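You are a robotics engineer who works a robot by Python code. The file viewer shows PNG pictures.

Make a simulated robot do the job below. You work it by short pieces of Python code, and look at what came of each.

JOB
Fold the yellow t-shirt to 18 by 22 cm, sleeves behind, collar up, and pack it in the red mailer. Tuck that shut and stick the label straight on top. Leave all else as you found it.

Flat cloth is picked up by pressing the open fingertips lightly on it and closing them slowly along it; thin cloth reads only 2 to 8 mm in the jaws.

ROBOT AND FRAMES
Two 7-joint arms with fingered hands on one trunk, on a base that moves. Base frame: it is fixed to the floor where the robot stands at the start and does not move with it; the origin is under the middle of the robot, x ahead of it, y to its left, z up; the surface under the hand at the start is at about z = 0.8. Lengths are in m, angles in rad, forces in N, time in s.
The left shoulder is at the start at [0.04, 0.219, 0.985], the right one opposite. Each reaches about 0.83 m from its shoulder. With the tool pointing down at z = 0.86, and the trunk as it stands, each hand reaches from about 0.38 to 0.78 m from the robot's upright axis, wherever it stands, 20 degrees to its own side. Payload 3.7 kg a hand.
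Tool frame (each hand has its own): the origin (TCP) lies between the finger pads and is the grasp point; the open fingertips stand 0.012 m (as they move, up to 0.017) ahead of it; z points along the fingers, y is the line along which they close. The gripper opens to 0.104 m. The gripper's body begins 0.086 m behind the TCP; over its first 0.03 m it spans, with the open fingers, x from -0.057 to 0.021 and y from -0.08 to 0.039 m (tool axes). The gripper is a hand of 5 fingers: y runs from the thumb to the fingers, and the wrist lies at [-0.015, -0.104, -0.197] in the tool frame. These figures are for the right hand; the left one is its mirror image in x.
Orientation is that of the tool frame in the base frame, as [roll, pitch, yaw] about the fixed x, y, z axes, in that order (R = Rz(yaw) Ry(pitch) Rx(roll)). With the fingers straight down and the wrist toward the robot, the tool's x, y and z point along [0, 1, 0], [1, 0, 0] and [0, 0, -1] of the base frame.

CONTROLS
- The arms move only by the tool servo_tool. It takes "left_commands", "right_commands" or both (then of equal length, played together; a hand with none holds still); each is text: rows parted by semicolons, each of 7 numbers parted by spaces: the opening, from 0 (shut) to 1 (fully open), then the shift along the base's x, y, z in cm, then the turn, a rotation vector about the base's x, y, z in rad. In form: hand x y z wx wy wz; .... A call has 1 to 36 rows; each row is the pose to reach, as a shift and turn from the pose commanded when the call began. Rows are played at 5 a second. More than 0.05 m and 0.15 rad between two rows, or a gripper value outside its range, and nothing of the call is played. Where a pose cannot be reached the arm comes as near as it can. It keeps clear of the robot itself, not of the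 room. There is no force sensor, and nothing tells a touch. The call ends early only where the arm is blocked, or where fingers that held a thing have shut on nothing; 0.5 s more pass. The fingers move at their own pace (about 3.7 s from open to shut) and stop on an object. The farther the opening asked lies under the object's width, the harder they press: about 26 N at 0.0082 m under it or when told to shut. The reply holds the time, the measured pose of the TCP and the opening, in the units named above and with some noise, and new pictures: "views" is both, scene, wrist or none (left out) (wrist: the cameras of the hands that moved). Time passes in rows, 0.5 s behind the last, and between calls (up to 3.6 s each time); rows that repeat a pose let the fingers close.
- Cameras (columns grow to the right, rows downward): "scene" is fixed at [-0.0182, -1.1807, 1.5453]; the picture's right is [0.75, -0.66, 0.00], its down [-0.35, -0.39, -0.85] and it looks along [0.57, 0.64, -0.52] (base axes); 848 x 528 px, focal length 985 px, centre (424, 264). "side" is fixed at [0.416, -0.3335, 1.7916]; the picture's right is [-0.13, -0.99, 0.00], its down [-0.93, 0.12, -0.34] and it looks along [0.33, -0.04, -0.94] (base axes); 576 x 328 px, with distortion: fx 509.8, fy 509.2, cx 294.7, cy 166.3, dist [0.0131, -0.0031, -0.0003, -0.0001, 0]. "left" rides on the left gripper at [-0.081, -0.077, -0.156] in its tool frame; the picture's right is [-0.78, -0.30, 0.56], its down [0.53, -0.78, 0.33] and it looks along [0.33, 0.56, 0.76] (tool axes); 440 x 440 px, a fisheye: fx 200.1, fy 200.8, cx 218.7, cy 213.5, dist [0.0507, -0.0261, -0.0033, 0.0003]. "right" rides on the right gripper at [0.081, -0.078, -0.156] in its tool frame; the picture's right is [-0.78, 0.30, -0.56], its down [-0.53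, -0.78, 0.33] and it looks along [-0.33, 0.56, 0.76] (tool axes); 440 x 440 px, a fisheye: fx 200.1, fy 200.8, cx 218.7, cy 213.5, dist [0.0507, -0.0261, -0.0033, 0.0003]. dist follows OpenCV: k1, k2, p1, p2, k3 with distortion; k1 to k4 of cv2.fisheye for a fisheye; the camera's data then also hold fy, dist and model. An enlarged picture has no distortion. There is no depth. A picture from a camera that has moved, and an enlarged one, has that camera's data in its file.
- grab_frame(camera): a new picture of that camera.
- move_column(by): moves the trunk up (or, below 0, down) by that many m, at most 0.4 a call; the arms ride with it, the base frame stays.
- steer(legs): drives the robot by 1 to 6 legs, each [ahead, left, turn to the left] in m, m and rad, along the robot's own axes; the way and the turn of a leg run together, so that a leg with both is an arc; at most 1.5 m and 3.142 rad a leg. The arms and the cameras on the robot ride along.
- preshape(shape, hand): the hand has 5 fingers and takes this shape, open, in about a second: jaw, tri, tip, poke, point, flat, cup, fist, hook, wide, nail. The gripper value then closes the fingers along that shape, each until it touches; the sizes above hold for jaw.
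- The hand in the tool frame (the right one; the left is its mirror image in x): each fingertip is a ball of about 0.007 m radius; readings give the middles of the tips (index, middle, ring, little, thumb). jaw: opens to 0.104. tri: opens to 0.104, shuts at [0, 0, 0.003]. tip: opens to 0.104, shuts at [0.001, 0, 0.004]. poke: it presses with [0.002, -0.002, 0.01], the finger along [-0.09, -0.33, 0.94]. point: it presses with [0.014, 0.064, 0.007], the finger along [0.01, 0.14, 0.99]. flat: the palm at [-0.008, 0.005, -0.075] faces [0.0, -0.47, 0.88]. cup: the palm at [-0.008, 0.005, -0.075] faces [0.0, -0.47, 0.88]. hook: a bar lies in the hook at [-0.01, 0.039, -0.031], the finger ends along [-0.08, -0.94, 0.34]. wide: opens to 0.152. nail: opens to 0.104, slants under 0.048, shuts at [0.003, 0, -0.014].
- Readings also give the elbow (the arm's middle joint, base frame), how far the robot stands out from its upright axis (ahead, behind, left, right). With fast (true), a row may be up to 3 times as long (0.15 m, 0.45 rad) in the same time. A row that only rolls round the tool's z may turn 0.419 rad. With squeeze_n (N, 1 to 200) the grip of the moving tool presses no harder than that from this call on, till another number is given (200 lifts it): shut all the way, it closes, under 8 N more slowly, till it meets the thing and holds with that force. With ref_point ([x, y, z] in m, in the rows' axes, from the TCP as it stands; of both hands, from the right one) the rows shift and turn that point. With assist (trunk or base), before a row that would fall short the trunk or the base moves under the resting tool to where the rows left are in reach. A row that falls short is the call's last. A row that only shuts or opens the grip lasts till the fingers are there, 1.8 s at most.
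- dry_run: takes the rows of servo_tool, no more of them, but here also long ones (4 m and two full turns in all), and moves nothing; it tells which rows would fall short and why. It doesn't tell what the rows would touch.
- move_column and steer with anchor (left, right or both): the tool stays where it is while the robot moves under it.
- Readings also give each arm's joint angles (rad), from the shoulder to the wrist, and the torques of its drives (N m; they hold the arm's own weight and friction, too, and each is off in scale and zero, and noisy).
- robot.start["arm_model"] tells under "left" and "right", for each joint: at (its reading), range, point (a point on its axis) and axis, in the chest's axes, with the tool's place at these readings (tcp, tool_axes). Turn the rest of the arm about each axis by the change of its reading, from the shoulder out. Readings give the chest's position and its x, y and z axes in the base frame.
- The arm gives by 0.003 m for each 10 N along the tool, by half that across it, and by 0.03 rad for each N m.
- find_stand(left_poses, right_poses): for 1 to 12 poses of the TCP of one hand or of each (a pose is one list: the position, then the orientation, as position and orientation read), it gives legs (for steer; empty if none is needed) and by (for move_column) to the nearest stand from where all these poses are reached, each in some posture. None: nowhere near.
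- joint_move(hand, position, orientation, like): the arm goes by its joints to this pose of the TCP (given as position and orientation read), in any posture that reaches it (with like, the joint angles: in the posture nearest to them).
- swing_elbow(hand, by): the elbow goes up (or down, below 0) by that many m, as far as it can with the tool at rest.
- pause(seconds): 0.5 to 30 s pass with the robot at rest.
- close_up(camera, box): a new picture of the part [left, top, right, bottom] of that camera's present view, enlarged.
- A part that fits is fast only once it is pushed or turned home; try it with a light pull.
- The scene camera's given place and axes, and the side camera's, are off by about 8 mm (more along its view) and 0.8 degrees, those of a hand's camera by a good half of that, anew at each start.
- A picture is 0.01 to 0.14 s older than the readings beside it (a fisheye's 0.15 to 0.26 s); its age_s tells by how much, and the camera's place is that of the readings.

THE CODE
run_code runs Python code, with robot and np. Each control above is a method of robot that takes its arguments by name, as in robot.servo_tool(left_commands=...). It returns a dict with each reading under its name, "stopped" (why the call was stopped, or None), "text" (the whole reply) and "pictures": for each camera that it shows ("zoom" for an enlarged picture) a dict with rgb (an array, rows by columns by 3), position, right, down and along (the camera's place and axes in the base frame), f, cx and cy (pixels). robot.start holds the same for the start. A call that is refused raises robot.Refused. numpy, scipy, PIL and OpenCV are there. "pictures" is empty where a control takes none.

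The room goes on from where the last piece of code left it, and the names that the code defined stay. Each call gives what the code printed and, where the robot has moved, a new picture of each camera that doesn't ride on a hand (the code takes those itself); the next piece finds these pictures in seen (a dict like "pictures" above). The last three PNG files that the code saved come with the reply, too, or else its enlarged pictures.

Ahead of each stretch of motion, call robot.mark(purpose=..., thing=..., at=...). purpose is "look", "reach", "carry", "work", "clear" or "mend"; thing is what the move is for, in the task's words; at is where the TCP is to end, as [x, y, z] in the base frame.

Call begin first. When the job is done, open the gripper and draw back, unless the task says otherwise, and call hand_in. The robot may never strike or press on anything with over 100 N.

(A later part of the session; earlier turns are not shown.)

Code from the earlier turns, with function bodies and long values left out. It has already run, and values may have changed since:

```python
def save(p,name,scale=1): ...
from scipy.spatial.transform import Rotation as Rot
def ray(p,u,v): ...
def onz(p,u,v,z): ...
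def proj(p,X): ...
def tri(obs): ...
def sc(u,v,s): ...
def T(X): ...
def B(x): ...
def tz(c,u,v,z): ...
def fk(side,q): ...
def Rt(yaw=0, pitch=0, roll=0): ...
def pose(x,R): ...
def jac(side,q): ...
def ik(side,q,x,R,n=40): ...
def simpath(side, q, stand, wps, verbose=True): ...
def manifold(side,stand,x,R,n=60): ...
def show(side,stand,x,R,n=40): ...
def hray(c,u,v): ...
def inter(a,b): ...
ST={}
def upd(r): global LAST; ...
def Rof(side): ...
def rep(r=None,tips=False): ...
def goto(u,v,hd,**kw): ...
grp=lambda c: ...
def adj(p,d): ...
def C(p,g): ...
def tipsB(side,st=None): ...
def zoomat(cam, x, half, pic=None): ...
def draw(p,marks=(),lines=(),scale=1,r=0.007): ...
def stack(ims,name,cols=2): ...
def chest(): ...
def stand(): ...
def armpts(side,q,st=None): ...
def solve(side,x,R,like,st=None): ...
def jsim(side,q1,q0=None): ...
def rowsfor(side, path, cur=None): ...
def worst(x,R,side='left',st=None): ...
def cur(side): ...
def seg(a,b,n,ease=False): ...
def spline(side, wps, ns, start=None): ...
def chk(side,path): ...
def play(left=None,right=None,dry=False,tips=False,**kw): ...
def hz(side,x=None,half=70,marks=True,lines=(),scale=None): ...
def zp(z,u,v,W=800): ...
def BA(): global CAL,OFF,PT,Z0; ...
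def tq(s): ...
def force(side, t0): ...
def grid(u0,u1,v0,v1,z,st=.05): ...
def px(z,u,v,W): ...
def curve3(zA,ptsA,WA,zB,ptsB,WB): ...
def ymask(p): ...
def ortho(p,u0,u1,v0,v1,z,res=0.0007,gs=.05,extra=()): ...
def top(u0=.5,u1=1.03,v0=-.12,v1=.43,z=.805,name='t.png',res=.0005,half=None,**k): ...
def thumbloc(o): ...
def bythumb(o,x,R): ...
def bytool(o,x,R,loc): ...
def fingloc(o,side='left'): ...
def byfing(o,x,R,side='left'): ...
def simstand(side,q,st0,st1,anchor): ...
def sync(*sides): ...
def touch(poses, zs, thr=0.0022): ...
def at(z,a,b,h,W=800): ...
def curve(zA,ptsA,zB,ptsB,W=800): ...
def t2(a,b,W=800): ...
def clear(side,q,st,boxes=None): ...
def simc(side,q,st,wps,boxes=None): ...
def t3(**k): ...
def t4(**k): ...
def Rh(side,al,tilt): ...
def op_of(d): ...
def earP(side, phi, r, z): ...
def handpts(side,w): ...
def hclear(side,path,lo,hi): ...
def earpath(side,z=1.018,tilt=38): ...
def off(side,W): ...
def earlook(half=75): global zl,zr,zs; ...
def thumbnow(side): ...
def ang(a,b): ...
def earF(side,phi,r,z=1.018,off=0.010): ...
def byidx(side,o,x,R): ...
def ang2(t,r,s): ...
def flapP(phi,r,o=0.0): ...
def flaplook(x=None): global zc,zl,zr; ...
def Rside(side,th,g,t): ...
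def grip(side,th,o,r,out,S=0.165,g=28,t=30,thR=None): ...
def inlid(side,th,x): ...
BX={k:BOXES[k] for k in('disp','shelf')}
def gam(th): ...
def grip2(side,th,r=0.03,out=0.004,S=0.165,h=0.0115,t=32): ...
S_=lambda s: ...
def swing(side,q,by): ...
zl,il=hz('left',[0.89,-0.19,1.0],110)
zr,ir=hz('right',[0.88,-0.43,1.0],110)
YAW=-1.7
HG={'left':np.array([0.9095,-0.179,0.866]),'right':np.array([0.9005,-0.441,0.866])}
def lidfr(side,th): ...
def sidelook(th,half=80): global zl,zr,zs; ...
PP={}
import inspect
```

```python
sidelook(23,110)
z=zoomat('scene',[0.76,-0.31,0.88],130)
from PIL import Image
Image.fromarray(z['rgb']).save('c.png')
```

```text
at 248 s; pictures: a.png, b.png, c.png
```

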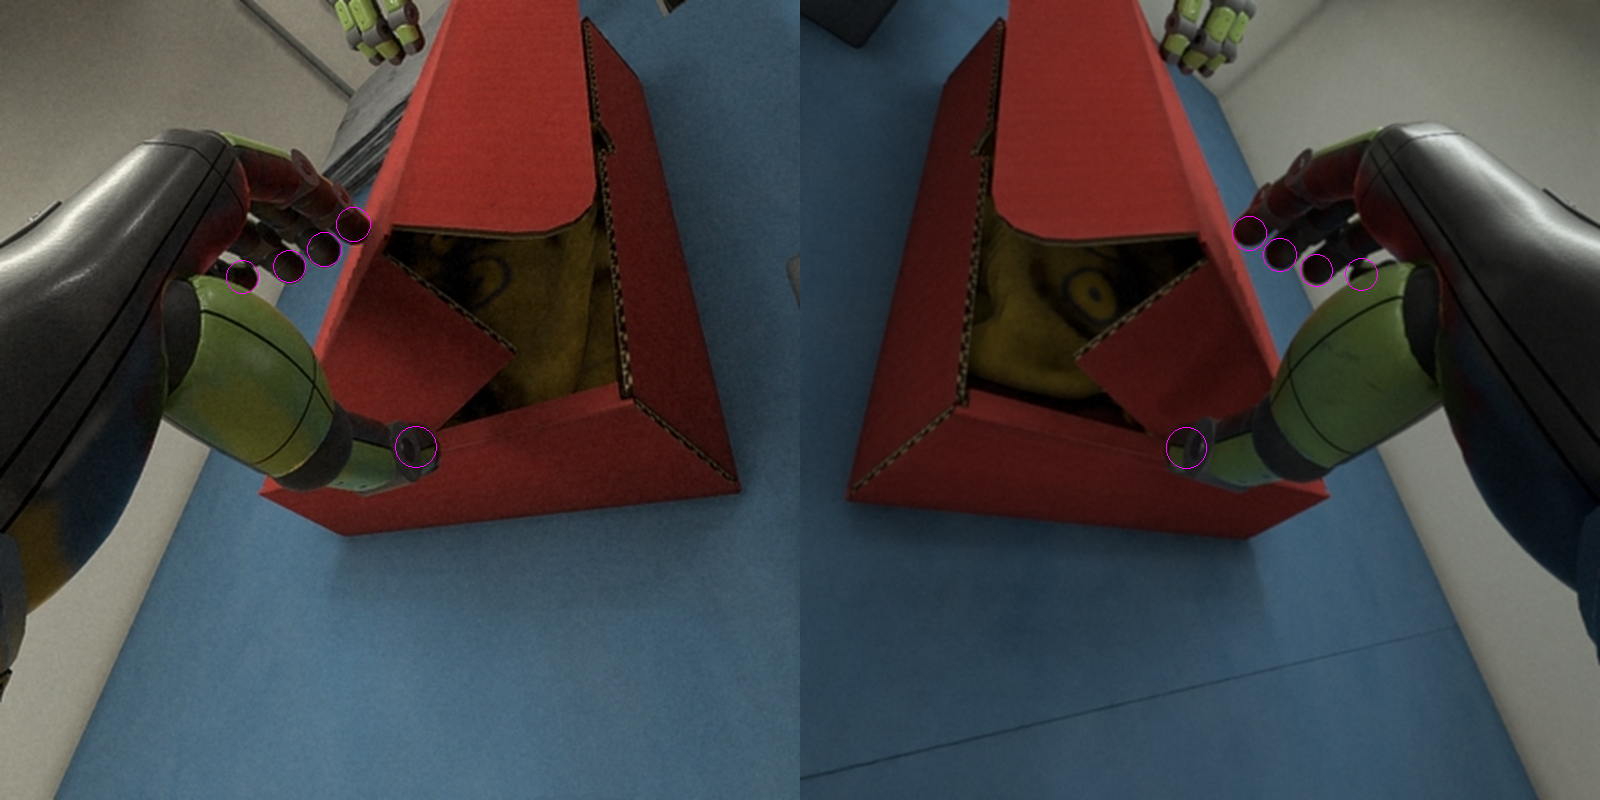

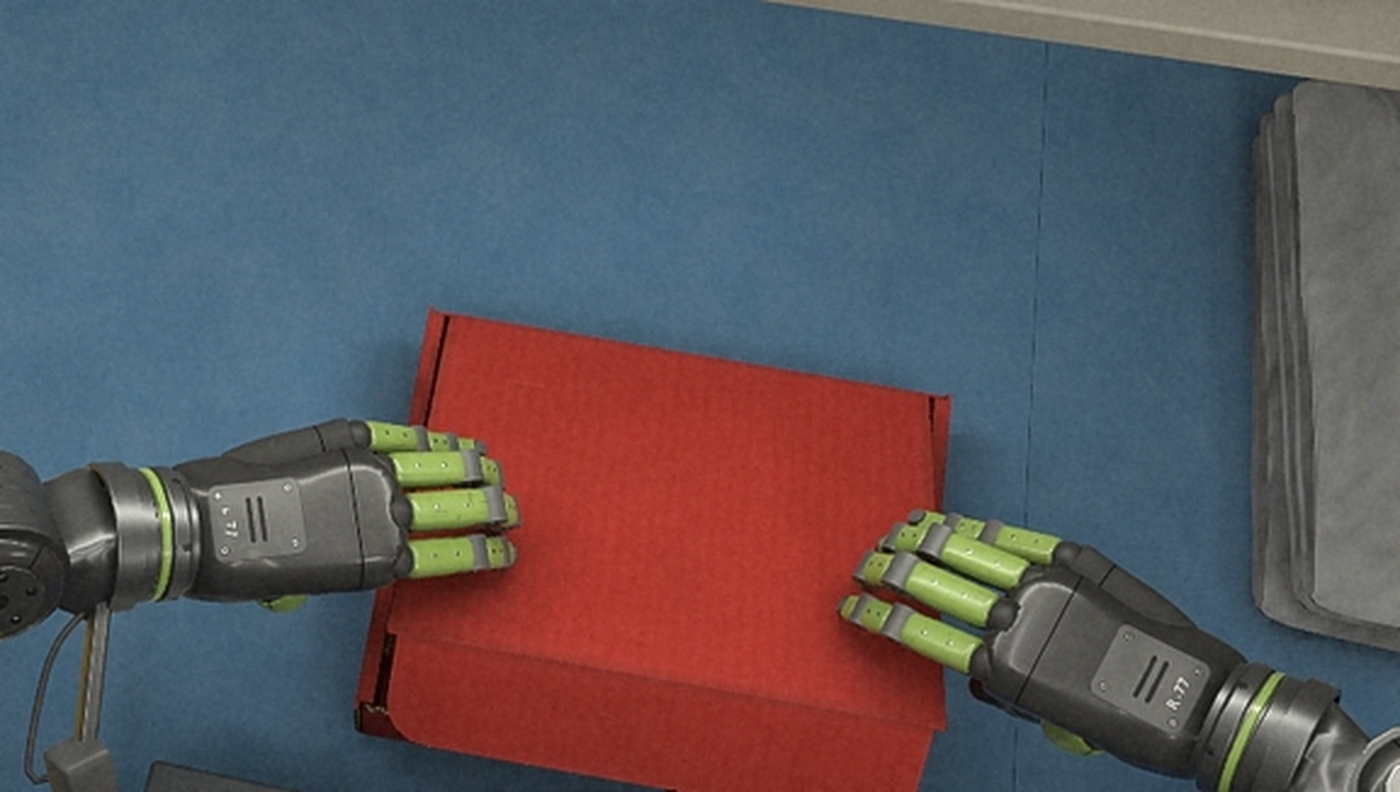

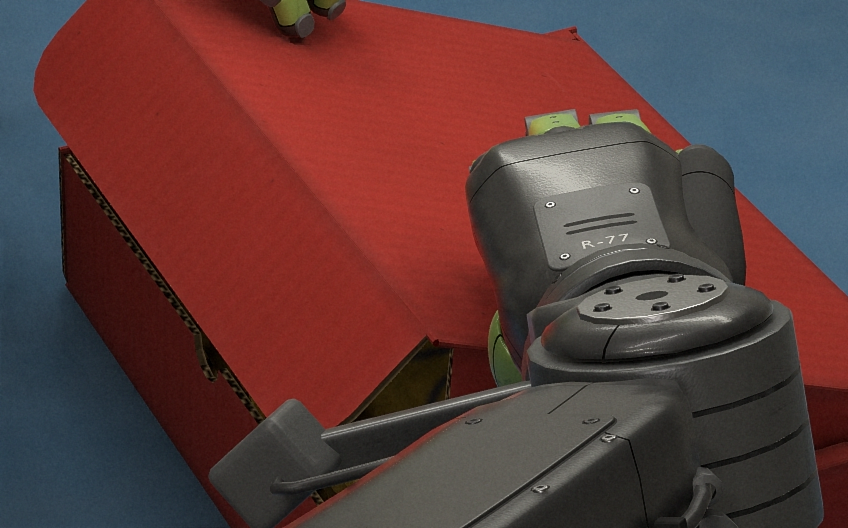

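```python
from scipy.spatial.transform import Rotation as Rot
print(cur('left')[0],cur('left')[1],cur('right')[:2])
print(tipsB('left'))
print(stand())
for s in ('left','right'):
    R=cur(s)[2]
    print(s,[np.round(T(R[:,i]),3) for i in range(3)])
print([k for k in ST.keys()])
for o in (0.4,0.5,0.6,0.7,0.8,0.9):
    w=byidx('left',o,np.array([0,0,0.]),Rt(0,0,0)); w2=bythumb(o,np.array([0,0,0.]),Rt(0,0,0))
    print(o,np.round(w[1],4),np.round(w2[1],4))
print(handpts('left',cur('left')).shape if hasattr(handpts('left',cur('left')),'shape') else handpts('left',cur('left')))
```

```text
0.7 [ 0.7468 -0.1826  0.9252] (0.7, array([ 0.7386, -0.4278,  0.9252]))
[[ 0.6575 -0.4254  0.9425]
 [ 0.6741 -0.4234  0.9443]
 [ 0.6901 -0.422   0.9502]
 [ 0.7021 -0.4143  0.9637]
 [ 0.6678 -0.3478  0.9012]]
(np.float64(0.29439873375316), np.float64(-0.2111595736985089), np.float64(6.330534364723677), 1.1374)
left [array([0.942, 0.298, 0.152]), array([ 0.19 , -0.85 ,  0.491]), array([ 0.275, -0.434, -0.858])]
right [array([-0.922,  0.353, -0.16 ]), array([0.235, 0.838, 0.493]), array([ 0.308,  0.417, -0.855])]
['stopped', 'time_s', 'left_position', 'left_orientation', 'left_opening', 'left_shape', 'left_fingertips', 'left_joint angles', 'left_joint torques', 'left_elbow', 'right_position', 'right_orientation', 'right_opening', 'right_shape', 'right_fingertips', 'right_joint angles', 'right_joint torques', 'right_elbow', 'trunk travel left (down, up)', 'robot x, y, heading', 'stands out', 'chest position', 'chest axes', 'arm_model', 'stopped (left hand)', "left joints allow a turn about the tool's z of", "right joints allow a turn about the tool's z of", 'stopped in row 3 (right hand)']
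0.4 [-0.0278  0.006   0.004 ] [ 0.0288 -0.      0.003 ]
0.5 [-0.033  0.006  0.004] [ 0.034 -0.     0.003]
0.6 [-0.0382  0.006   0.004 ] [0.0392 0.     0.003 ]
0.7 [-0.0434  0.006   0.004 ] [ 0.0444 -0.      0.003 ]
0.8 [-0.0486  0.006   0.004 ] [ 0.0496 -0.      0.003 ]
0.9 [-0.0538  0.006   0.004 ] [ 0.0548 -0.      0.003 ]
[(array([ 0.7505, -0.223 ,  0.9422]), 0.008), (array([ 0.7487, -0.2246,  0.9564]), 0.009), (array([ 0.744 , -0.2195,  0.9756]), 0.01), (array([ 0.729 , -0.1829,  0.9966]), 0.013), (array([ 0.7665, -0.2179,  0.9448]), 0.008), (array([ 0.7647, -0.2195,  0.959 ]), 0.009), (array([ 0.76  , -0.2144,  0.9782]), 0.01), (array([ 0.7451, -0.1779,  0.9992]), 0.013), (array([ 0.7814, -0.2111,  0.9508]), 0.008), (array([ 0.7796, -0.2127,  0.965 ]), 0.009), (array([ 0.7755, -0.2085,  0.9825]), 0.01), (array([ 0.7611, -0.1728,  1.0018]), 0.013), (array([ 0.7912, -0.1997,  0.9668]), 0.008), (array([ 0.7894, -0.2013,  0.981 ]), 0.009), (array([ 0.7874, -0.2005,  0.9916]), 0.01), (array([ 0.7752, -0.1683,  1.0041]), 0.013), (array([ 0.7392, -0.1461,  0.9009]), 0.008), (array([ 0.7334, -0.1353,  0.9157]), 0.01), (array([ 0.7254, -0.1228,  0.9406]), 0.012), (array([ 0.7186, -0.1123,  0.9622]), 0.018), (array([ 0.7366, -0.1363,  1.0093]), 0.03), (array([ 0.7208, -0.0893,  1.0154]), 0.035)]
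at 248 s; pictures: none, as the robot has not moved
```

```python
BOX=dict(u=0.9010,v=-0.31,z=0.866,yaw=-1.7,L=0.22,F=0.058,W=0.222)
def bx(a,v,z):
    # a: distance in front of the hinge, v: table v offset along hinge
    y=np.radians(BOX['yaw']); e1=np.array([np.cos(y),np.sin(y),0]); e2=np.array([-np.sin(y),np.cos(y),0])
    return np.array([BOX['u'],BOX['v'],BOX['z']])-a*e1+(v-BOX['v'])*e2+np.array([0,0,z])
def lp(v,th,s,n=0):
    t=np.radians(th); return bx(s*np.cos(t)-n*np.sin(t),v,s*np.sin(t)+n*np.cos(t))
def fp(v,th,ph,r,n=0):
    t=np.radians(th); f=np.radians(th-ph)
    return bx(BOX['L']*np.cos(t)+r*np.cos(f)-n*np.sin(f),v,BOX['L']*np.sin(t)+r*np.sin(f)+n*np.cos(f))
def model(th,ph):
    l,r=-0.18,-0.44
    Ls=[(lp(l,th,0),lp(r,th,0)),(lp(l,th,.22),lp(r,th,.22)),(lp(l,th,0),lp(l,th,.22)),(lp(r,th,0),lp(r,th,.22)),
        (fp(l,th,ph,.058),fp(r,th,ph,.058)),(fp(l,th,ph,0),fp(l,th,ph,.058)),(fp(r,th,ph,0),fp(r,th,ph,.058)),
        (bx(BOX['W'],-0.168,0),bx(BOX['W'],-0.452,0)),(bx(BOX['W'],-0.168,-0.064),bx(BOX['W'],-0.452,-0.064)),(bx(BOX['W'],-0.168,0),bx(BOX['W'],-0.168,-0.064)),(bx(BOX['W'],-0.452,0),bx(BOX['W'],-0.452,-0.064))]
    return Ls
import cv2
def overlay(z,Ls,W=800,col=(0,255,255)):
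    im=z['rgb'].copy(); s=W/im.shape[1]
    im=cv2.resize(im,None,fx=s,fy=s,interpolation=cv2.INTER_CUBIC)
    P=np.array(z['position']);r=np.array(z['right']);d=np.array(z['down']);a=np.array(z['along'])
    for p,q in Ls:
        pts=[]
        for t in np.linspace(0,1,12):
            x=B(p+(q-p)*t)-P
            if x@a>0.02: pts.append([(z['cx']+z['f']*(x@r)/(x@a)+.5)*s-.5,(z['cy']+z['f']*(x@d)/(x@a)+.5)*s-.5])
        if len(pts)>1: cv2.polylines(im,[np.round(np.array(pts)*8).astype(np.int32)],False,col,1,cv2.LINE_AA,3)
    return im
ims=[overlay(zl,model(23,62)),overlay(zr,model(23,62))]
Image.fromarray(np.hstack(ims)).save('a.png')
```

```text
at 248 s; pictures: a.png
```

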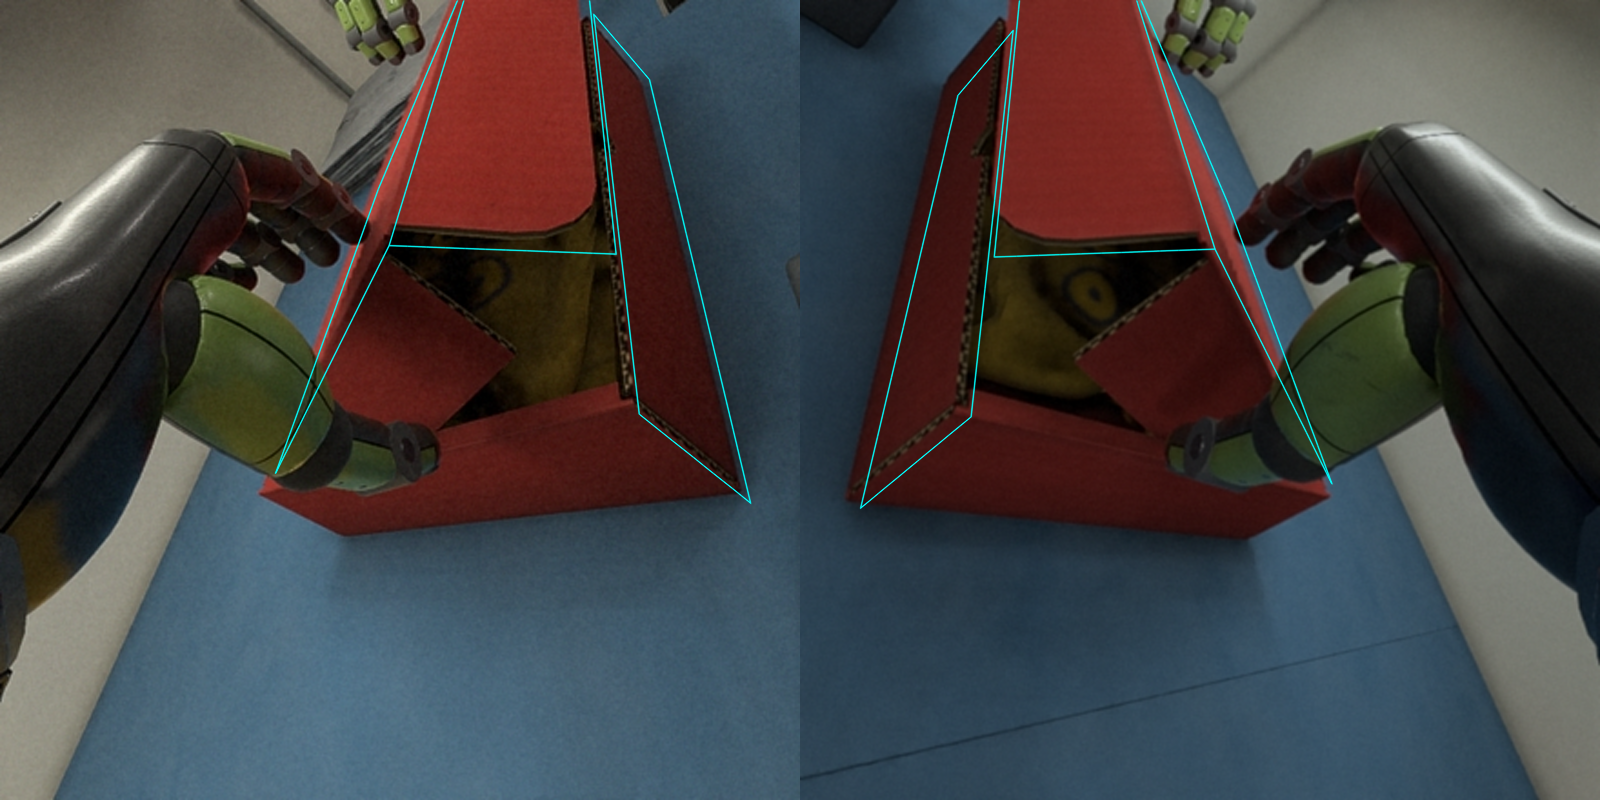

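```python
BOX['u']=0.904
def two(Pt,Pi,roll=0,side='left'):
    """pose with thumb tip centre at Pt and index tip centre at Pi"""
    from scipy.optimize import least_squares
    def f(x):
        R=Rt(x[0],x[1],roll); o=x[2]
        return (byidx(side,o,Pi,R)[1]-bythumb(o,Pt,R)[1])*1000
    d=Pi-Pt
    x0=[np.degrees(np.arctan2(d[1],d[0])),np.degrees(np.arctan2(d[2],np.hypot(d[0],d[1]))),op_of(np.linalg.norm(d))]
    r=least_squares(f,x0)
    return bythumb(float(r.x[2]),Pt,Rt(r.x[0],r.x[1],roll)),np.round(r.x,2)
VT,VI=-0.262,-0.298
for th,ph,n in [(23,60,0.013),(23,60,0.0085),(21,80,0.0085),(18,104,0.0085),(13,100,0.0085)]:
    w,x=two(fp(VT,th,ph,0.034,n),lp(VI,th,0.165,0.0085)); print(th,ph,x,np.round(w[1],4),np.round(fp(VT,th,ph,0.034,n),4),np.round(fp(VT,th,ph,0.058),4))
w0,_=two(fp(VT,23,60,0.034,0.016),lp(VI,23,0.165,0.0085))
c=cur('left')
up=(0.72,c[1]+[0,0.0,0.03],Rt(-72,22,5))
mid=(0.78,np.array([0.722,-0.228,0.982]),Rt(-45,12,0))
ab=(w0[0],w0[1]+[0,0,0.025],w0[2])
qL=np.array(ST['left_joint angles']);qR=np.array(ST['right_joint angles'])
w1,_=two(fp(VT,18,104,0.034,0.0085),lp(VI,18,0.165,0.0085))
r=simc('left',qL,stand(),[up,mid,ab,w0,w1],BX)
```

```text
23 60 [-20.15  -1.55   0.78] [ 0.7135 -0.2717  0.9436] [ 0.668  -0.255   0.9419] [ 0.6567 -0.2546  0.9171]
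23 60 [-20.68   0.62   0.75] [ 0.7148 -0.2717  0.9418] [ 0.6707 -0.2551  0.9383] [ 0.6567 -0.2546  0.9171]
21 80 [-22.19   9.17   0.7 ] [ 0.7155 -0.2716  0.9301] [ 0.6753 -0.2552  0.9201] [ 0.6703 -0.255   0.8951]
18 104 [-25.8   18.81   0.61] [ 0.7185 -0.2715  0.9163] [ 0.6854 -0.2555  0.9007] [ 0.6922 -0.2557  0.8761]
13 100 [-25.8   22.2    0.63] [ 0.7138 -0.2712  0.9001] [ 0.6809 -0.2554  0.882 ] [ 0.6881 -0.2556  0.8576]
left [ 0.75 -0.18  0.96] err 0.000 0.00 elb [0.52 0.16 0.95] maxv 0.16 wr [ 0.69 -0.02  1.1 ] [ 0.8  0.4 -0.7  1.9  1.3 -1.2 -0.4]
left [ 0.72 -0.23  0.98] err 0.000 0.00 elb [0.56 0.1  0.97] maxv 0.14 wr [ 0.63 -0.12  1.15] [ 1.   0.2 -0.9  2.1  0.8 -1.5  0.4]
left [ 0.71 -0.27  0.97] err 0.000 0.00 elb [0.59 0.01 1.  ] maxv 0.06 wr [ 0.63 -0.23  1.17] [ 1.1 -0.1 -1.   1.8  0.6 -1.9  0.9]
left [ 0.71 -0.27  0.94] err 0.000 0.00 elb [0.59 0.01 0.98] maxv 0.01 wr [ 0.63 -0.23  1.15] [ 1.  -0.  -1.   1.9  0.5 -1.9  0.9]
left [ 0.72 -0.27  0.92] err 0.000 0.00 elb [0.55 0.07 0.94] maxv 0.07 wr [ 0.58 -0.19  1.07] [ 0.9  0.2 -1.2  2.1  0.2 -1.5  0.9]
at 248 s; pictures: none, as the robot has not moved
```

```python
for roll in (-7,7):
  for VT,VI in [(-0.255,-0.298)]:
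    print('roll',roll)
    w0,x=two(fp(VT,23,60,0.036,0.013),lp(VI,23,0.178,0.0085),roll);print(x, np.round(T(w0[2][:,2]),2))
    w1,x=two(fp(VT,18,104,0.035,0.0085),lp(VI,18,0.178,0.0085),roll);print(x)
    w2,x=two(fp(VT,13,100,0.035,0.0085),lp(VI,13,0.178,0.0085),roll);print(x)
    ab=(w0[0],w0[1]+[0,0,0.02],w0[2])
    r=simc('left',qL,stand(),[up,mid,ab,w0,w1,w2],BX)
```

```text
roll -7
[-26.5    1.9    0.72] [-0.02 -0.12 -0.99]
[-35.41  23.49   0.57]
[-35.57  26.28   0.58]
left [ 0.75 -0.18  0.96] err 0.000 0.00 elb [0.52 0.16 0.95] maxv 0.16 wr [ 0.69 -0.02  1.1 ] [ 0.8  0.4 -0.7  1.9  1.3 -1.2 -0.4]
left [ 0.72 -0.23  0.98] err 0.000 0.00 elb [0.56 0.1  0.97] maxv 0.14 wr [ 0.63 -0.12  1.15] [ 1.   0.2 -0.9  2.1  0.8 -1.5  0.4]
left [ 0.71 -0.27  0.97] err 0.000 0.00 elb [0.58 0.04 0.97] maxv 0.07 wr [ 0.63 -0.18  1.16] [ 1.   0.  -0.9  2.   0.6 -1.8  0.8]
left [ 0.71 -0.27  0.95] err 0.000 0.00 elb [0.57 0.04 0.96] maxv 0.04 wr [ 0.63 -0.18  1.14] [ 0.9  0.1 -1.   2.   0.6 -1.7  0.8]
left [ 0.71 -0.27  0.92] err 0.000 0.00 elb [0.51 0.11 0.91] maxv 0.11 wr [ 0.59 -0.14  1.05] [ 0.7  0.3 -1.   2.1  0.4 -1.2  0.6]
left [ 0.71 -0.27  0.9 ] err 0.000 0.00 elb [0.49 0.11 0.9 ] maxv 0.11 wr [ 0.58 -0.13  1.03] [ 0.6  0.3 -1.   2.1  0.3 -1.1  0.6]
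roll 7
[-26.66   2.83   0.72] [ 0.1   0.09 -0.99]
[-35.62  24.61   0.57]
[-35.78  27.38   0.58]
left [ 0.75 -0.18  0.96] err 0.000 0.00 elb [0.52 0.16 0.95] maxv 0.16 wr [ 0.69 -0.02  1.1 ] [ 0.8  0.4 -0.7  1.9  1.3 -1.2 -0.4]
left [ 0.72 -0.23  0.98] err 0.000 0.00 elb [0.56 0.1  0.97] maxv 0.14 wr [ 0.63 -0.12  1.15] [ 1.   0.2 -0.9  2.1  0.8 -1.5  0.4]
left [ 0.71 -0.27  0.97] err 0.000 0.00 elb [0.59 0.02 0.99] maxv 0.06 wr [ 0.6  -0.23  1.16] [ 1.1 -0.  -1.1  1.9  0.5 -1.9  0.8]
left [ 0.71 -0.27  0.95] err 0.000 0.00 elb [0.59 0.02 0.98] maxv 0.02 wr [ 0.6  -0.23  1.14] [ 1.  -0.  -1.1  1.9  0.5 -1.8  0.8]
left [ 0.71 -0.27  0.92] err 0.000 0.00 elb [0.54 0.1  0.94] maxv 0.10 wr [ 0.56 -0.17  1.05] [ 0.9  0.2 -1.2  2.2  0.1 -1.4  0.8]
left [ 0.71 -0.27  0.9 ] err 0.000 0.00 elb [0.53 0.11 0.92] maxv 0.11 wr [ 0.55 -0.17  1.03] [ 0.8  0.3 -1.3  2.2  0.  -1.3  0.8]
at 248 s; pictures: none, as the robot has not moved
```

```python
VT,VI,RO,SI=-0.258,-0.295,-3,0.174
w0,x=two(fp(VT,23,60,0.036,0.012),lp(VI,23,SI,0.0085),RO);print(x)
c=cur('left')
up=(0.71,c[1]+[-0.002,-0.002,0.028],Rt(-66,22,4))
mid=(0.74,np.array([0.724,-0.226,0.978]),Rt(-44,12,0))
ab=(w0[0],w0[1]+[0,0.006,0.02],w0[2])
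pl=spline('left',[up,mid,ab,w0],[4,5,5,4])
chk('left',pl)
# clearance of the finger tips to lid/flap along the way
def dplate(p,th,ph):
    best=9
    for kind in (0,1):
        if kind==0: o=lp(-0.31,th,0); e=(lp(-0.31,th,1)-o); Ln=0.22
        else: o=fp(-0.31,th,ph,0); e=(fp(-0.31,th,ph,1)-o); Ln=0.058
        e2=lp(0.69,th,0)-lp(-0.31,th,0)
        a=np.clip((p-o)@e,0,Ln); b=np.clip((p-o)@e2,-0.13,0.13)
        best=min(best,np.linalg.norm(p-o-a*e-b*e2))
    return best
for w in pl:
    hp=handpts('left',w)
    print(np.round(w[1],3),[round(dplate(hp[i][0],23,60)-hp[i][1],3) for i in (0,4,8,16,17,18,19)])
```

```text
[-22.21   1.68   0.72]
[ 0.747 -0.183  0.933] [np.float64(0.008), np.float64(0.016), np.float64(0.027), np.float64(0.032), np.float64(0.032), np.float64(0.039), np.float64(0.046)]
[ 0.746 -0.183  0.94 ] [np.float64(0.014), np.float64(0.022), np.float64(0.033), np.float64(0.027), np.float64(0.029), np.float64(0.038), np.float64(0.048)]
[ 0.746 -0.184  0.947] [np.float64(0.02), np.float64(0.027), np.float64(0.038), np.float64(0.023), np.float64(0.027), np.float64(0.039), np.float64(0.05)]
[ 0.745 -0.185  0.953] [np.float64(0.025), np.float64(0.032), np.float64(0.042), np.float64(0.02), np.float64(0.026), np.float64(0.04), np.float64(0.053)]
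[ 0.743 -0.188  0.96 ] [np.float64(0.03), np.float64(0.037), np.float64(0.046), np.float64(0.015), np.float64(0.022), np.float64(0.039), np.float64(0.054)]
[ 0.739 -0.196  0.966] [np.float64(0.035), np.float64(0.041), np.float64(0.05), np.float64(0.006), np.float64(0.015), np.float64(0.038), np.float64(0.056)]
[ 0.733 -0.206  0.972] [np.float64(0.039), np.float64(0.044), np.float64(0.053), np.float64(-0.003), np.float64(0.014), np.float64(0.04), np.float64(0.059)]
[ 0.728 -0.217  0.976] [np.float64(0.041), np.float64(0.046), np.float64(0.054), np.float64(0.004), np.float64(0.02), np.float64(0.046), np.float64(0.065)]
[ 0.724 -0.226  0.978] [np.float64(0.04), np.float64(0.045), np.float64(0.053), np.float64(0.011), np.float64(0.026), np.float64(0.052), np.float64(0.07)]
[ 0.72  -0.234  0.977] [np.float64(0.038), np.float64(0.042), np.float64(0.049), np.float64(0.015), np.float64(0.03), np.float64(0.055), np.float64(0.073)]
[ 0.716 -0.243  0.975] [np.float64(0.034), np.float64(0.037), np.float64(0.044), np.float64(0.018), np.float64(0.033), np.float64(0.056), np.float64(0.074)]
[ 0.713 -0.251  0.972] [np.float64(0.029), np.float64(0.031), np.float64(0.038), np.float64(0.02), np.float64(0.035), np.float64(0.057), np.float64(0.074)]
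[ 0.71  -0.258  0.968] [np.float64(0.024), np.float64(0.026), np.float64(0.031), np.float64(0.02), np.float64(0.035), np.float64(0.057), np.float64(0.073)]
[ 0.709 -0.262  0.964] [np.float64(0.019), np.float64(0.02), np.float64(0.026), np.float64(0.02), np.float64(0.035), np.float64(0.056), np.float64(0.071)]
[ 0.709 -0.264  0.96 ] [np.float64(0.015), np.float64(0.017), np.float64(0.022), np.float64(0.017), np.float64(0.032), np.float64(0.053), np.float64(0.068)]
[ 0.709 -0.266  0.955] [np.float64(0.011), np.float64(0.012), np.float64(0.017), np.float64(0.013), np.float64(0.028), np.float64(0.049), np.float64(0.064)]
[ 0.709 -0.267  0.95 ] [np.float64(0.006), np.float64(0.007), np.float64(0.013), np.float64(0.009), np.float64(0.023), np.float64(0.045), np.float64(0.059)]
[ 0.709 -0.268  0.944] [np.float64(0.0), np.float64(0.002), np.float64(0.007), np.float64(0.004), np.float64(0.019), np.float64(0.04), np.float64(0.054)]
at 248 s; pictures: none, as the robot has not moved
```

```python
up=(0.71,c[1]+[-0.002,0.0,0.042],Rt(-66,20,4))
mid=(0.74,np.array([0.722,-0.222,0.99]),Rt(-44,10,0))
ab=(w0[0],w0[1]+[0,0.006,0.024],w0[2])
pl=spline('left',[up,mid,ab,w0],[4,5,5,4])
chk('left',pl)
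cl=[min(dplate(hp[0],23,60)-hp[1] for hp in handpts('left',w)[16:20]) for w in pl]
print(np.round(cl,3))
if min(cl[:-2])>0.007:
    robot.mark(purpose='reach',thing='tuck flap of the red mailer',at=[float(a) for a in B(w0[1])])
    play(left=pl,tips=True)
    zl,il=hz('left',None,90);zr,ir=hz('right',None,110)
    Image.fromarray(np.hstack([overlay(zl,model(23,60)),np.array(ir)[:800,:800]])).save('a.png')
```

```text
[0.029 0.024 0.022 0.022 0.02  0.015 0.012 0.018 0.023 0.026 0.027 0.027
 0.025 0.023 0.019 0.014 0.009 0.004]
t 252.5 base [ 0.2944 -0.2112] hd 6.3 chest z 1.1377 out [0.48, 0.36, 0.31, 0.6]
  left [ 0.708  -0.2678  0.9451] op 0.0748 elb [0.6   0.072 1.03 ] q [ 1.2   0.15 -1.22  1.96  0.72 -1.62  1.07]
     tips [[-0.0071, 0.0455, 0.0042], [0.0111, 0.0437, 0.0046], [0.0279, 0.0449, -0.0004], [0.0417, 0.0428, -0.0132], [-0.0003, -0.0453, 0.0034]] tq [12.75, 1.71, 7.53, 1.24, -0.45, 0.46, -0.18]
  right [ 0.738  -0.4282  0.9254] op 0.075 elb [ 0.413 -0.733  1.117] q [ 0.47  1.52 -0.74  1.97  2.61 -0.58 -1.56]
     tips [[0.0054, 0.0429, 0.0038], [-0.0111, 0.0427, 0.0039], [-0.0281, 0.0437, -0.0004], [-0.0422, 0.0463, -0.0146], [0.001, -0.0444, 0.0031]] tq [8.14, 12.44, 4.65, 0.23, 0.41, 0.24, 0.0]
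   left err mm [-1.   0.   0.9] rot [ 0.    -0.    -0.007]
at 252 s; pictures: scene, side, a.png
```

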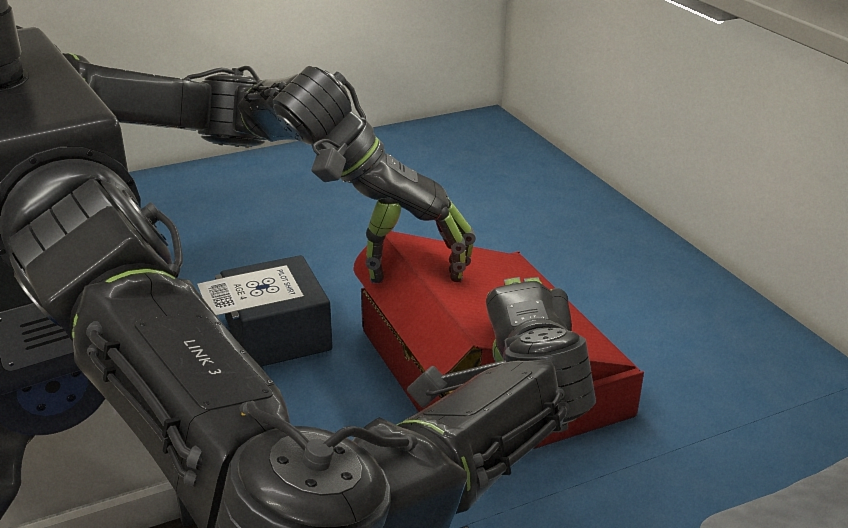

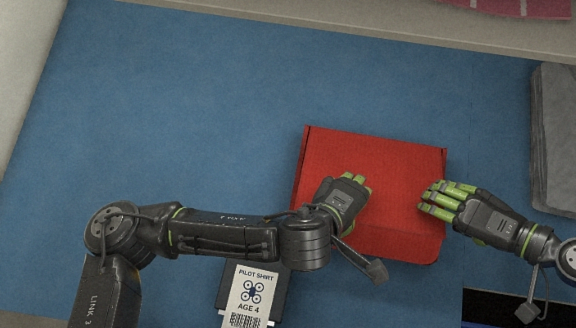

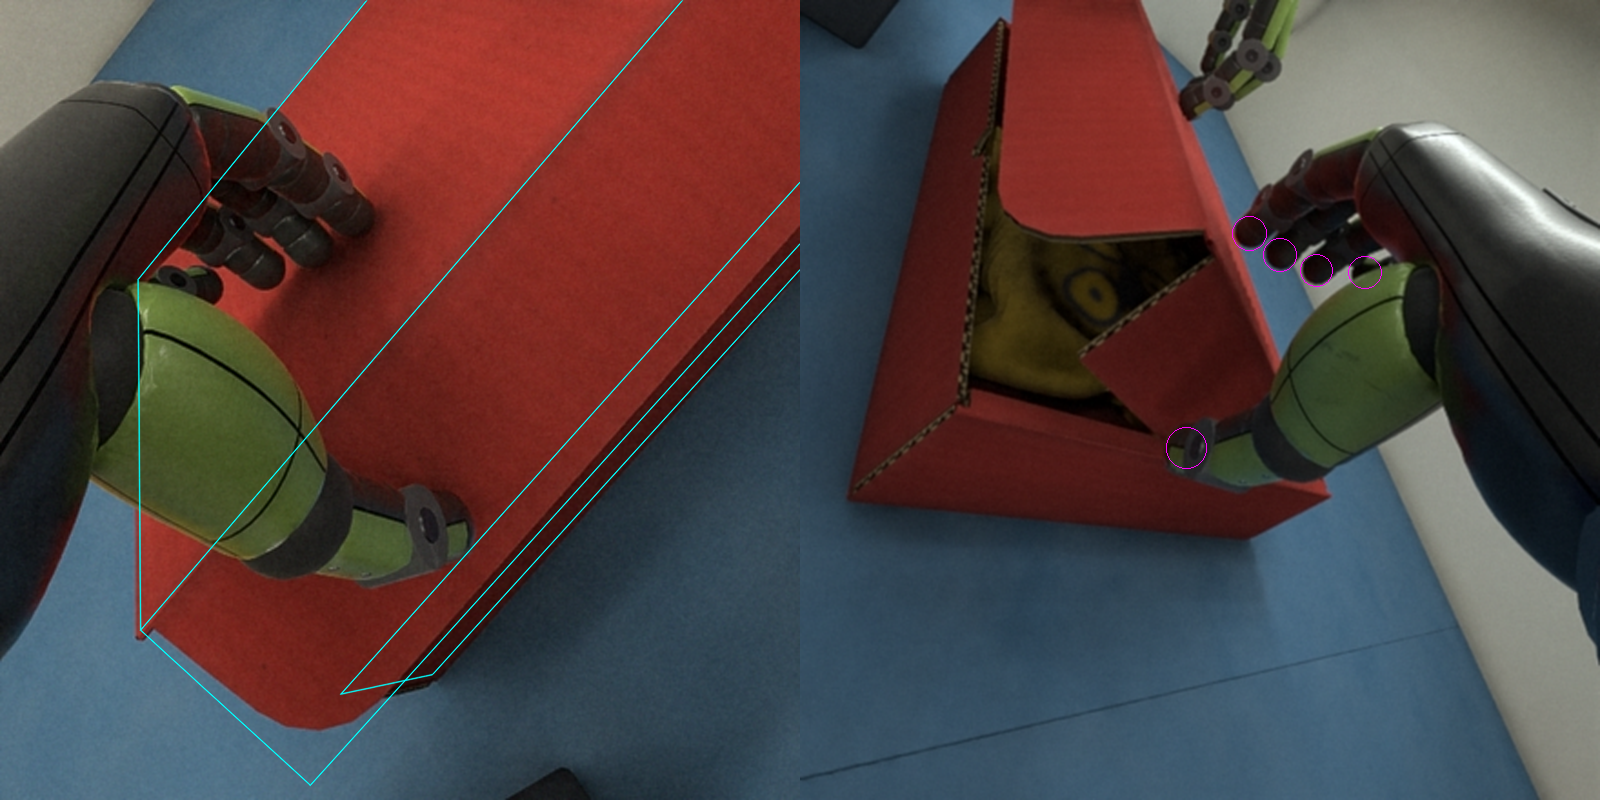

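```python
qR=np.array(ST['right_joint angles'])
c=cur('right')
RB=Rt(84,6,0)
wE=byidx('right',0.62,np.array([0.9115,-0.268,0.846]),RB)
print(np.round(wE[1],4),[np.round(p[0],4) for i,p in enumerate(handpts('right',wE)) if i in(0,1,2,4,16,17,18)])
wA=(0.62,wE[1]+[0.012,0,0.004],RB)
wB=(0.63,wE[1]+[0.008,-0.012,0.05],Rt(82,9,0))
wC=(0.66,np.array([0.85,-0.385,0.955]),Rt(79,17,-3))
wD=(0.70,c[1]+[0.025,0.0,0.022],Rt(75,26,-8))
r=simc('right',qR,stand(),[wD,wC,wB,wA,wE],BX)
pr=spline('right',[wD,wC,wB,wA,wE],[3,4,4,4,3])
chk('right',pr)
for w in pr:
    hp=handpts('right',w)
    print(np.round(w[1],3),[float(round(dplate(hp[i][0],22,60)-hp[i][1],3)) for i in (0,1,4,8,16,17,18,19)])
print(np.degrees(Rot.from_matrix(c[2].T@wD[2]).magnitude()))
```

```text
[ 0.9133 -0.3079  0.8459] [array([ 0.9115, -0.268 ,  0.846 ]), array([ 0.9123, -0.2605,  0.8589]), array([ 0.9126, -0.2574,  0.8793]), array([ 0.9284, -0.2698,  0.846 ]), array([ 0.9092, -0.3473,  0.8387]), array([ 0.9086, -0.3531,  0.8572]), array([ 0.9081, -0.3577,  0.8859])]
right [ 0.76 -0.43  0.95] err 0.000 0.00 elb [ 0.44 -0.73  1.1 ] maxv -0.73 wr [ 0.7  -0.6   1.08] [ 0.6  1.4 -0.7  1.9  2.3 -0.8 -1.2]
right [ 0.85 -0.38  0.96] err 0.000 0.00 elb [ 0.56 -0.65  1.05] maxv -0.65 wr [ 0.82 -0.54  1.11] [ 1.   1.  -0.8  1.5  2.  -1.2 -1. ]
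right [ 0.92 -0.32  0.9 ] err 0.000 0.00 elb [ 0.64 -0.54  1.05] maxv -0.54 wr [ 0.92 -0.45  1.07] [ 1.2  0.5 -1.   0.9  1.8 -1.3 -1.1]
right [ 0.93 -0.31  0.85] err 0.000 0.00 elb [ 0.65 -0.52  1.04] maxv -0.52 wr [ 0.93 -0.43  1.04] [ 1.2  0.5 -1.   0.8  1.8 -1.3 -1.2]
right [ 0.91 -0.31  0.85] err 0.000 0.00 elb [ 0.64 -0.53  1.04] maxv -0.52 wr [ 0.92 -0.43  1.03] [ 1.2  0.5 -1.   0.9  1.8 -1.3 -1.2]
[ 0.744 -0.428  0.934] [0.014, 0.025, 0.022, 0.033, 0.028, 0.031, 0.041, 0.05]
[ 0.752 -0.428  0.942] [0.023, 0.035, 0.031, 0.042, 0.023, 0.03, 0.045, 0.056]
[ 0.764 -0.428  0.947] [0.031, 0.043, 0.039, 0.05, 0.022, 0.032, 0.049, 0.062]
[ 0.78  -0.424  0.95 ] [0.038, 0.05, 0.046, 0.057, 0.02, 0.033, 0.053, 0.067]
[ 0.803 -0.413  0.953] [0.047, 0.059, 0.055, 0.066, 0.02, 0.034, 0.057, 0.073]
[ 0.828 -0.399  0.954] [0.056, 0.068, 0.063, 0.074, 0.028, 0.041, 0.064, 0.08]
[ 0.85  -0.385  0.955] [0.063, 0.075, 0.07, 0.08, 0.039, 0.052, 0.074, 0.09]
[ 0.872 -0.369  0.948] [0.063, 0.075, 0.07, 0.08, 0.042, 0.055, 0.078, 0.094]
[ 0.894 -0.349  0.932] [0.055, 0.066, 0.061, 0.071, 0.037, 0.05, 0.074, 0.09]
[ 0.913 -0.33   0.912] [0.042, 0.053, 0.048, 0.061, 0.027, 0.041, 0.065, 0.081]
[ 0.921 -0.32   0.896] [0.028, 0.039, 0.038, 0.053, 0.016, 0.031, 0.055, 0.071]
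[ 0.923 -0.315  0.882] [0.017, 0.027, 0.03, 0.047, 0.009, 0.019, 0.043, 0.06]
[ 0.924 -0.311  0.868] [0.01, 0.015, 0.027, 0.044, 0.01, 0.01, 0.031, 0.048]
[ 0.925 -0.309  0.856] [0.013, 0.01, 0.029, 0.044, 0.017, 0.007, 0.022, 0.038]
[ 0.925 -0.308  0.85 ] [0.016, 0.01, 0.031, 0.045, 0.022, 0.008, 0.018, 0.034]
[ 0.924 -0.308  0.848] [0.016, 0.009, 0.03, 0.044, 0.022, 0.008, 0.015, 0.031]
[ 0.919 -0.308  0.846] [0.015, 0.005, 0.027, 0.041, 0.021, 0.004, 0.011, 0.028]
[ 0.913 -0.308  0.846] [0.013, 0.001, 0.023, 0.035, 0.02, 0.001, 0.008, 0.025]
4.632764745749804
at 252 s; pictures: none, as the robot has not moved
```

```python
wE=byidx('right',0.62,np.array([0.9085,-0.268,0.846]),RB)
wA=(0.62,wE[1]+[0.011,0,0.008],RB)
wB=(0.63,wE[1]+[0.011,-0.012,0.052],Rt(82,9,0))
pr=spline('right',[wD,wC,wB,wA,wE],[3,4,4,3,3])
chk('right',pr)
robot.mark(purpose='reach',thing='back of the red mailer (to steady it)',at=[float(a) for a in B(wE[1])])
play(right=pr,tips=True)
zl,il=hz('left',None,90);zr,ir=hz('right',None,110)
Image.fromarray(np.hstack([overlay(zl,model(22,60)),overlay(zr,model(22,60))])).save('a.png')
zs=zoomat('side',[0.81,-0.31,0.88],80); Image.fromarray(overlay(zs,model(22,60),1200)).save('b.png')
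```

```text
t 256.4 base [ 0.2944 -0.2112] hd 6.3 chest z 1.1385 out [0.67, 0.36, 0.31, 0.43]
  left [ 0.7087 -0.2676  0.9442] op 0.075 elb [0.6   0.071 1.03 ] q [ 1.2   0.14 -1.22  1.96  0.71 -1.63  1.07]
     tips [[-0.0062, 0.0442, 0.0038], [0.0108, 0.0453, 0.0032], [0.0279, 0.0449, -0.0004], [0.0417, 0.0428, -0.0132], [-0.0003, -0.0453, 0.0034]] tq [13.06, 1.52, 8.07, 2.73, -0.53, 0.48, -0.29]
  right [ 0.9107 -0.3077  0.8464] op 0.065 elb [ 0.633 -0.533  1.035] q [ 1.16  0.51 -1.04  0.91  1.77 -1.24 -1.17]
     tips [[0.0057, 0.0386, 0.0035], [-0.0115, 0.0388, 0.0043], [-0.0268, 0.0406, 0.0], [-0.0418, 0.0424, -0.0125], [-0.0013, -0.0402, 0.0035]] tq [20.93, 1.5, 3.65, 1.46, 0.65, 0.01, -0.02]
   right err mm [0.3 0.2 0.5] rot [ 0.005 -0.003 -0.002]
at 257 s; pictures: scene, side, a.png, b.png
```

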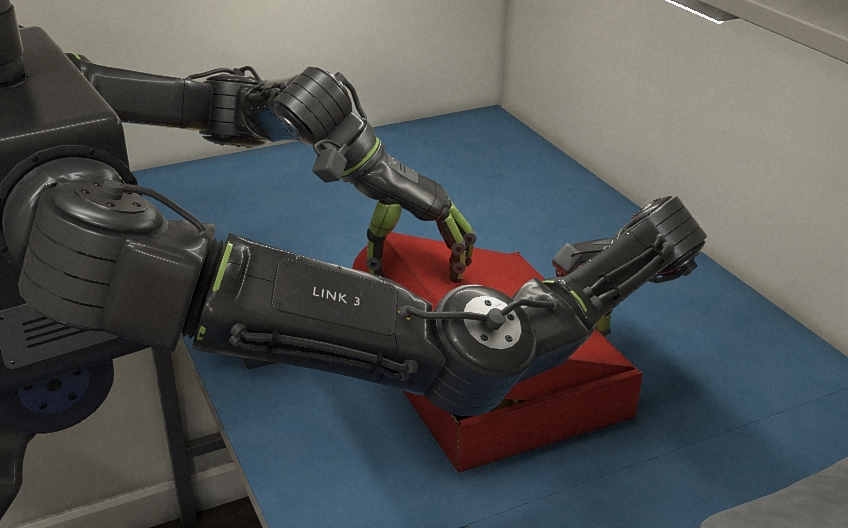

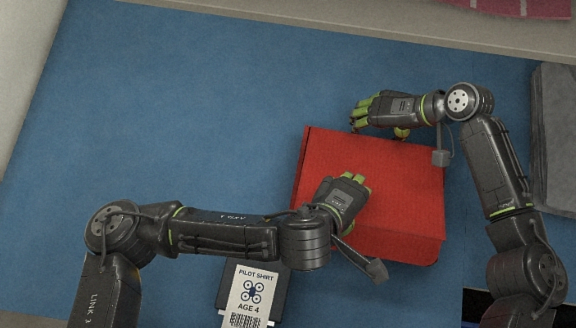

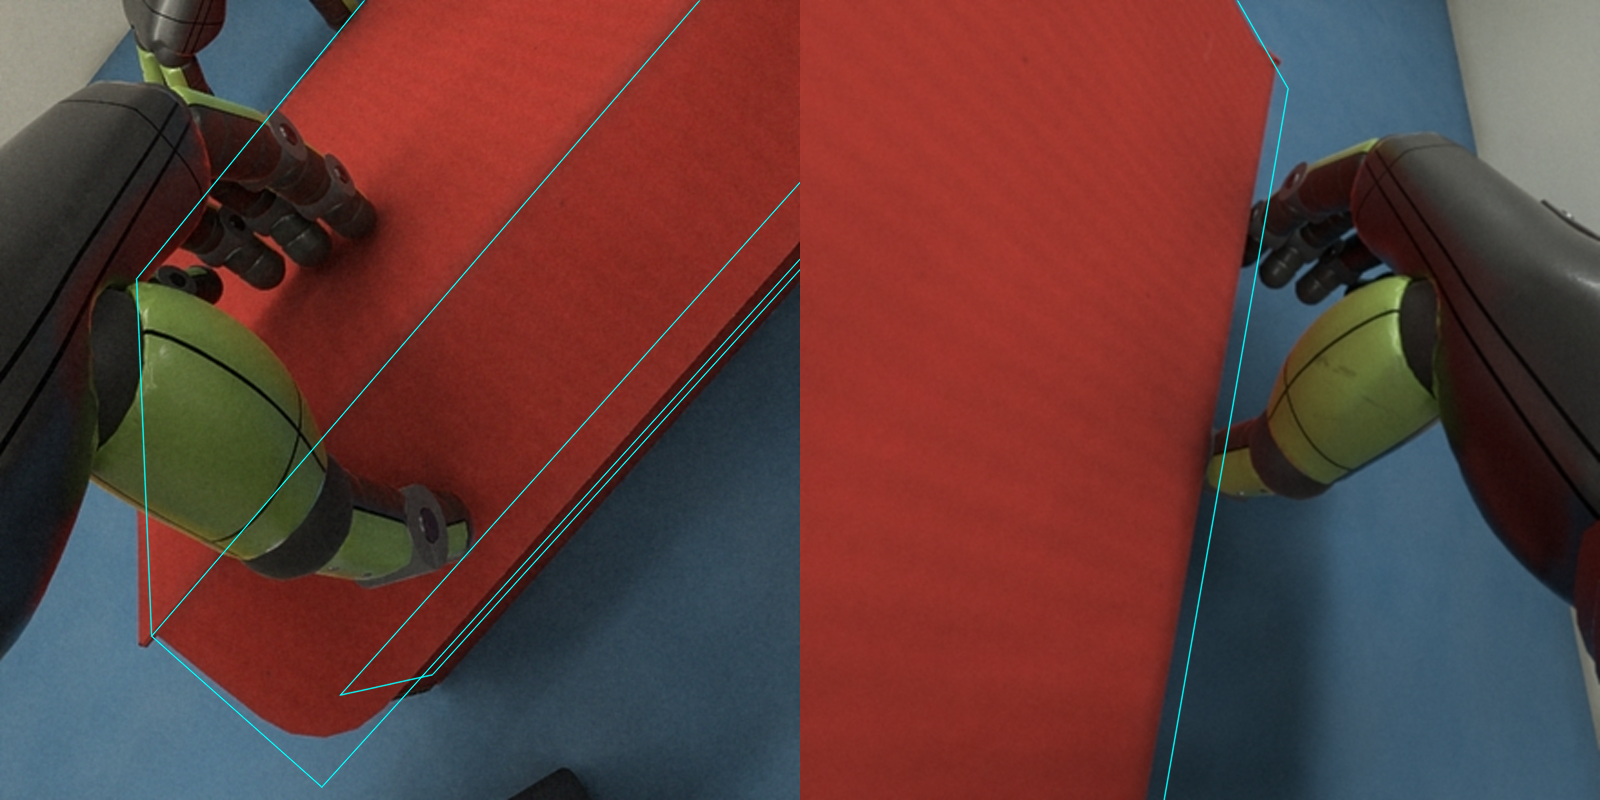

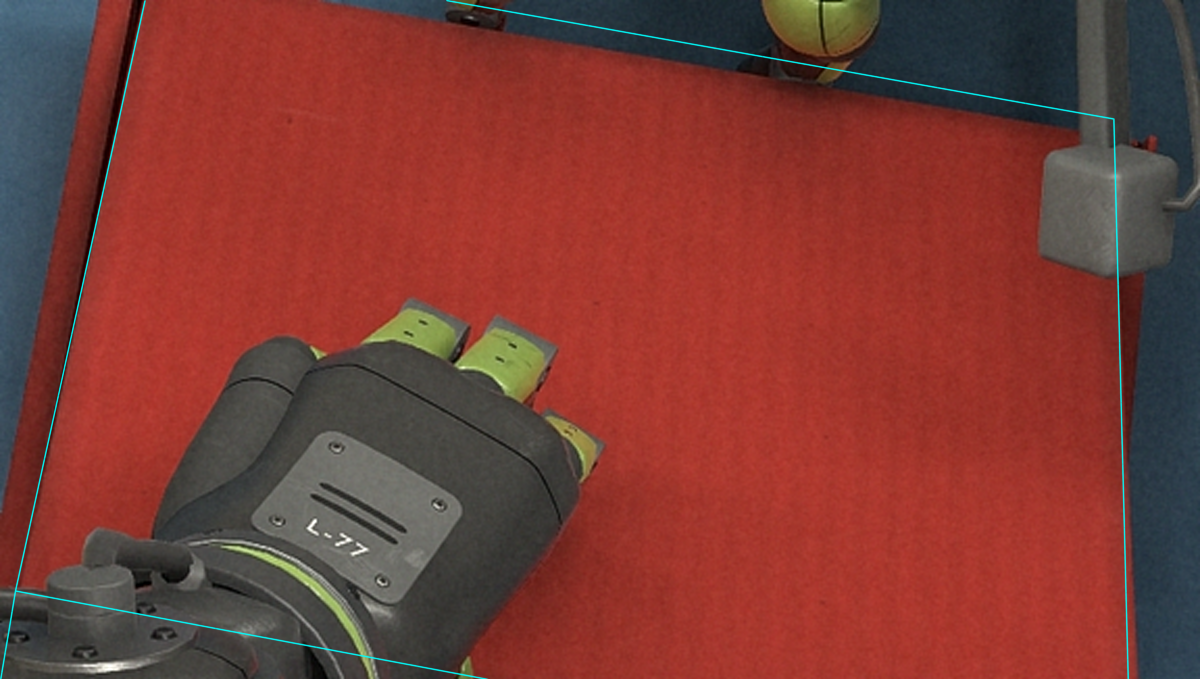

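```python
def flapw(th,ph,r=0.035,n=0.0085,si=None,ni=0.0085):
    return two(fp(VT,th,ph,r,n),lp(VI,th,SI if si is None else si,ni),RO)[0]
BOX['u']=0.9035
ks=np.linspace(0,1,13)[1:]
pl=[]
for k in ks:
    e=k
    pl.append(flapw(23-3*e,60+46*e,0.036-0.001*e,0.0085+0.0035*max(0,1-5*k)))
chk('left',pl)
qL=np.array(ST['left_joint angles'])
simc('left',qL,stand(),[pl[5],pl[-1]],BX)
robot.mark(purpose='work',thing='tuck flap of the red mailer',at=[float(a) for a in B(pl[-1][1])])
play(left=pl,tips=True)
zl,il=hz('left',[0.69,-0.28,0.885],90);zr,ir=hz('right',None,110)
Image.fromarray(np.hstack([overlay(zl,[]),overlay(zl,model(20,106))])).save('a.png')
```

```text
left [ 0.71 -0.27  0.93] err 0.000 0.00 elb [0.59 0.1  1.01] maxv 0.10 wr [ 0.59 -0.18  1.1 ] [ 1.1  0.2 -1.3  2.1  0.5 -1.5  1.1]
left [ 0.72 -0.27  0.92] err 0.000 0.00 elb [0.57 0.12 0.99] maxv 0.12 wr [ 0.58 -0.16  1.07] [ 1.1  0.3 -1.4  2.1  0.3 -1.3  1.1]
t 259.5 base [ 0.2944 -0.2112] hd 6.3 chest z 1.1382 out [0.67, 0.36, 0.36, 0.43]
  left [ 0.7137 -0.2673  0.9238] op 0.0594 elb [0.567 0.121 0.991] q [ 1.05  0.32 -1.34  2.14  0.3  -1.31  1.08]
     tips [[-0.0052, 0.0361, 0.004], [0.0116, 0.0362, 0.0042], [0.0276, 0.0357, -0.0003], [0.0427, 0.0396, -0.0119], [-0.0002, -0.0402, 0.0023]] tq [12.53, 2.5, 8.6, 2.16, -1.4, 0.53, -0.26]
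  right [ 0.9106 -0.3076  0.8465] op 0.0641 elb [ 0.634 -0.531  1.035] q [ 1.17  0.5  -1.04  0.9   1.78 -1.25 -1.17]
     tips [[0.0057, 0.0386, 0.0035], [-0.0115, 0.0388, 0.0043], [-0.0268, 0.0406, 0.0], [-0.0418, 0.0424, -0.0125], [0.0002, -0.0398, 0.0029]] tq [20.4, 1.42, 3.71, 1.62, 0.72, -0.17, 0.07]
   left err mm [-2.6  0.4  0.3] rot [0.005 0.004 0.002]
at 260 s; pictures: scene, side, a.png
```

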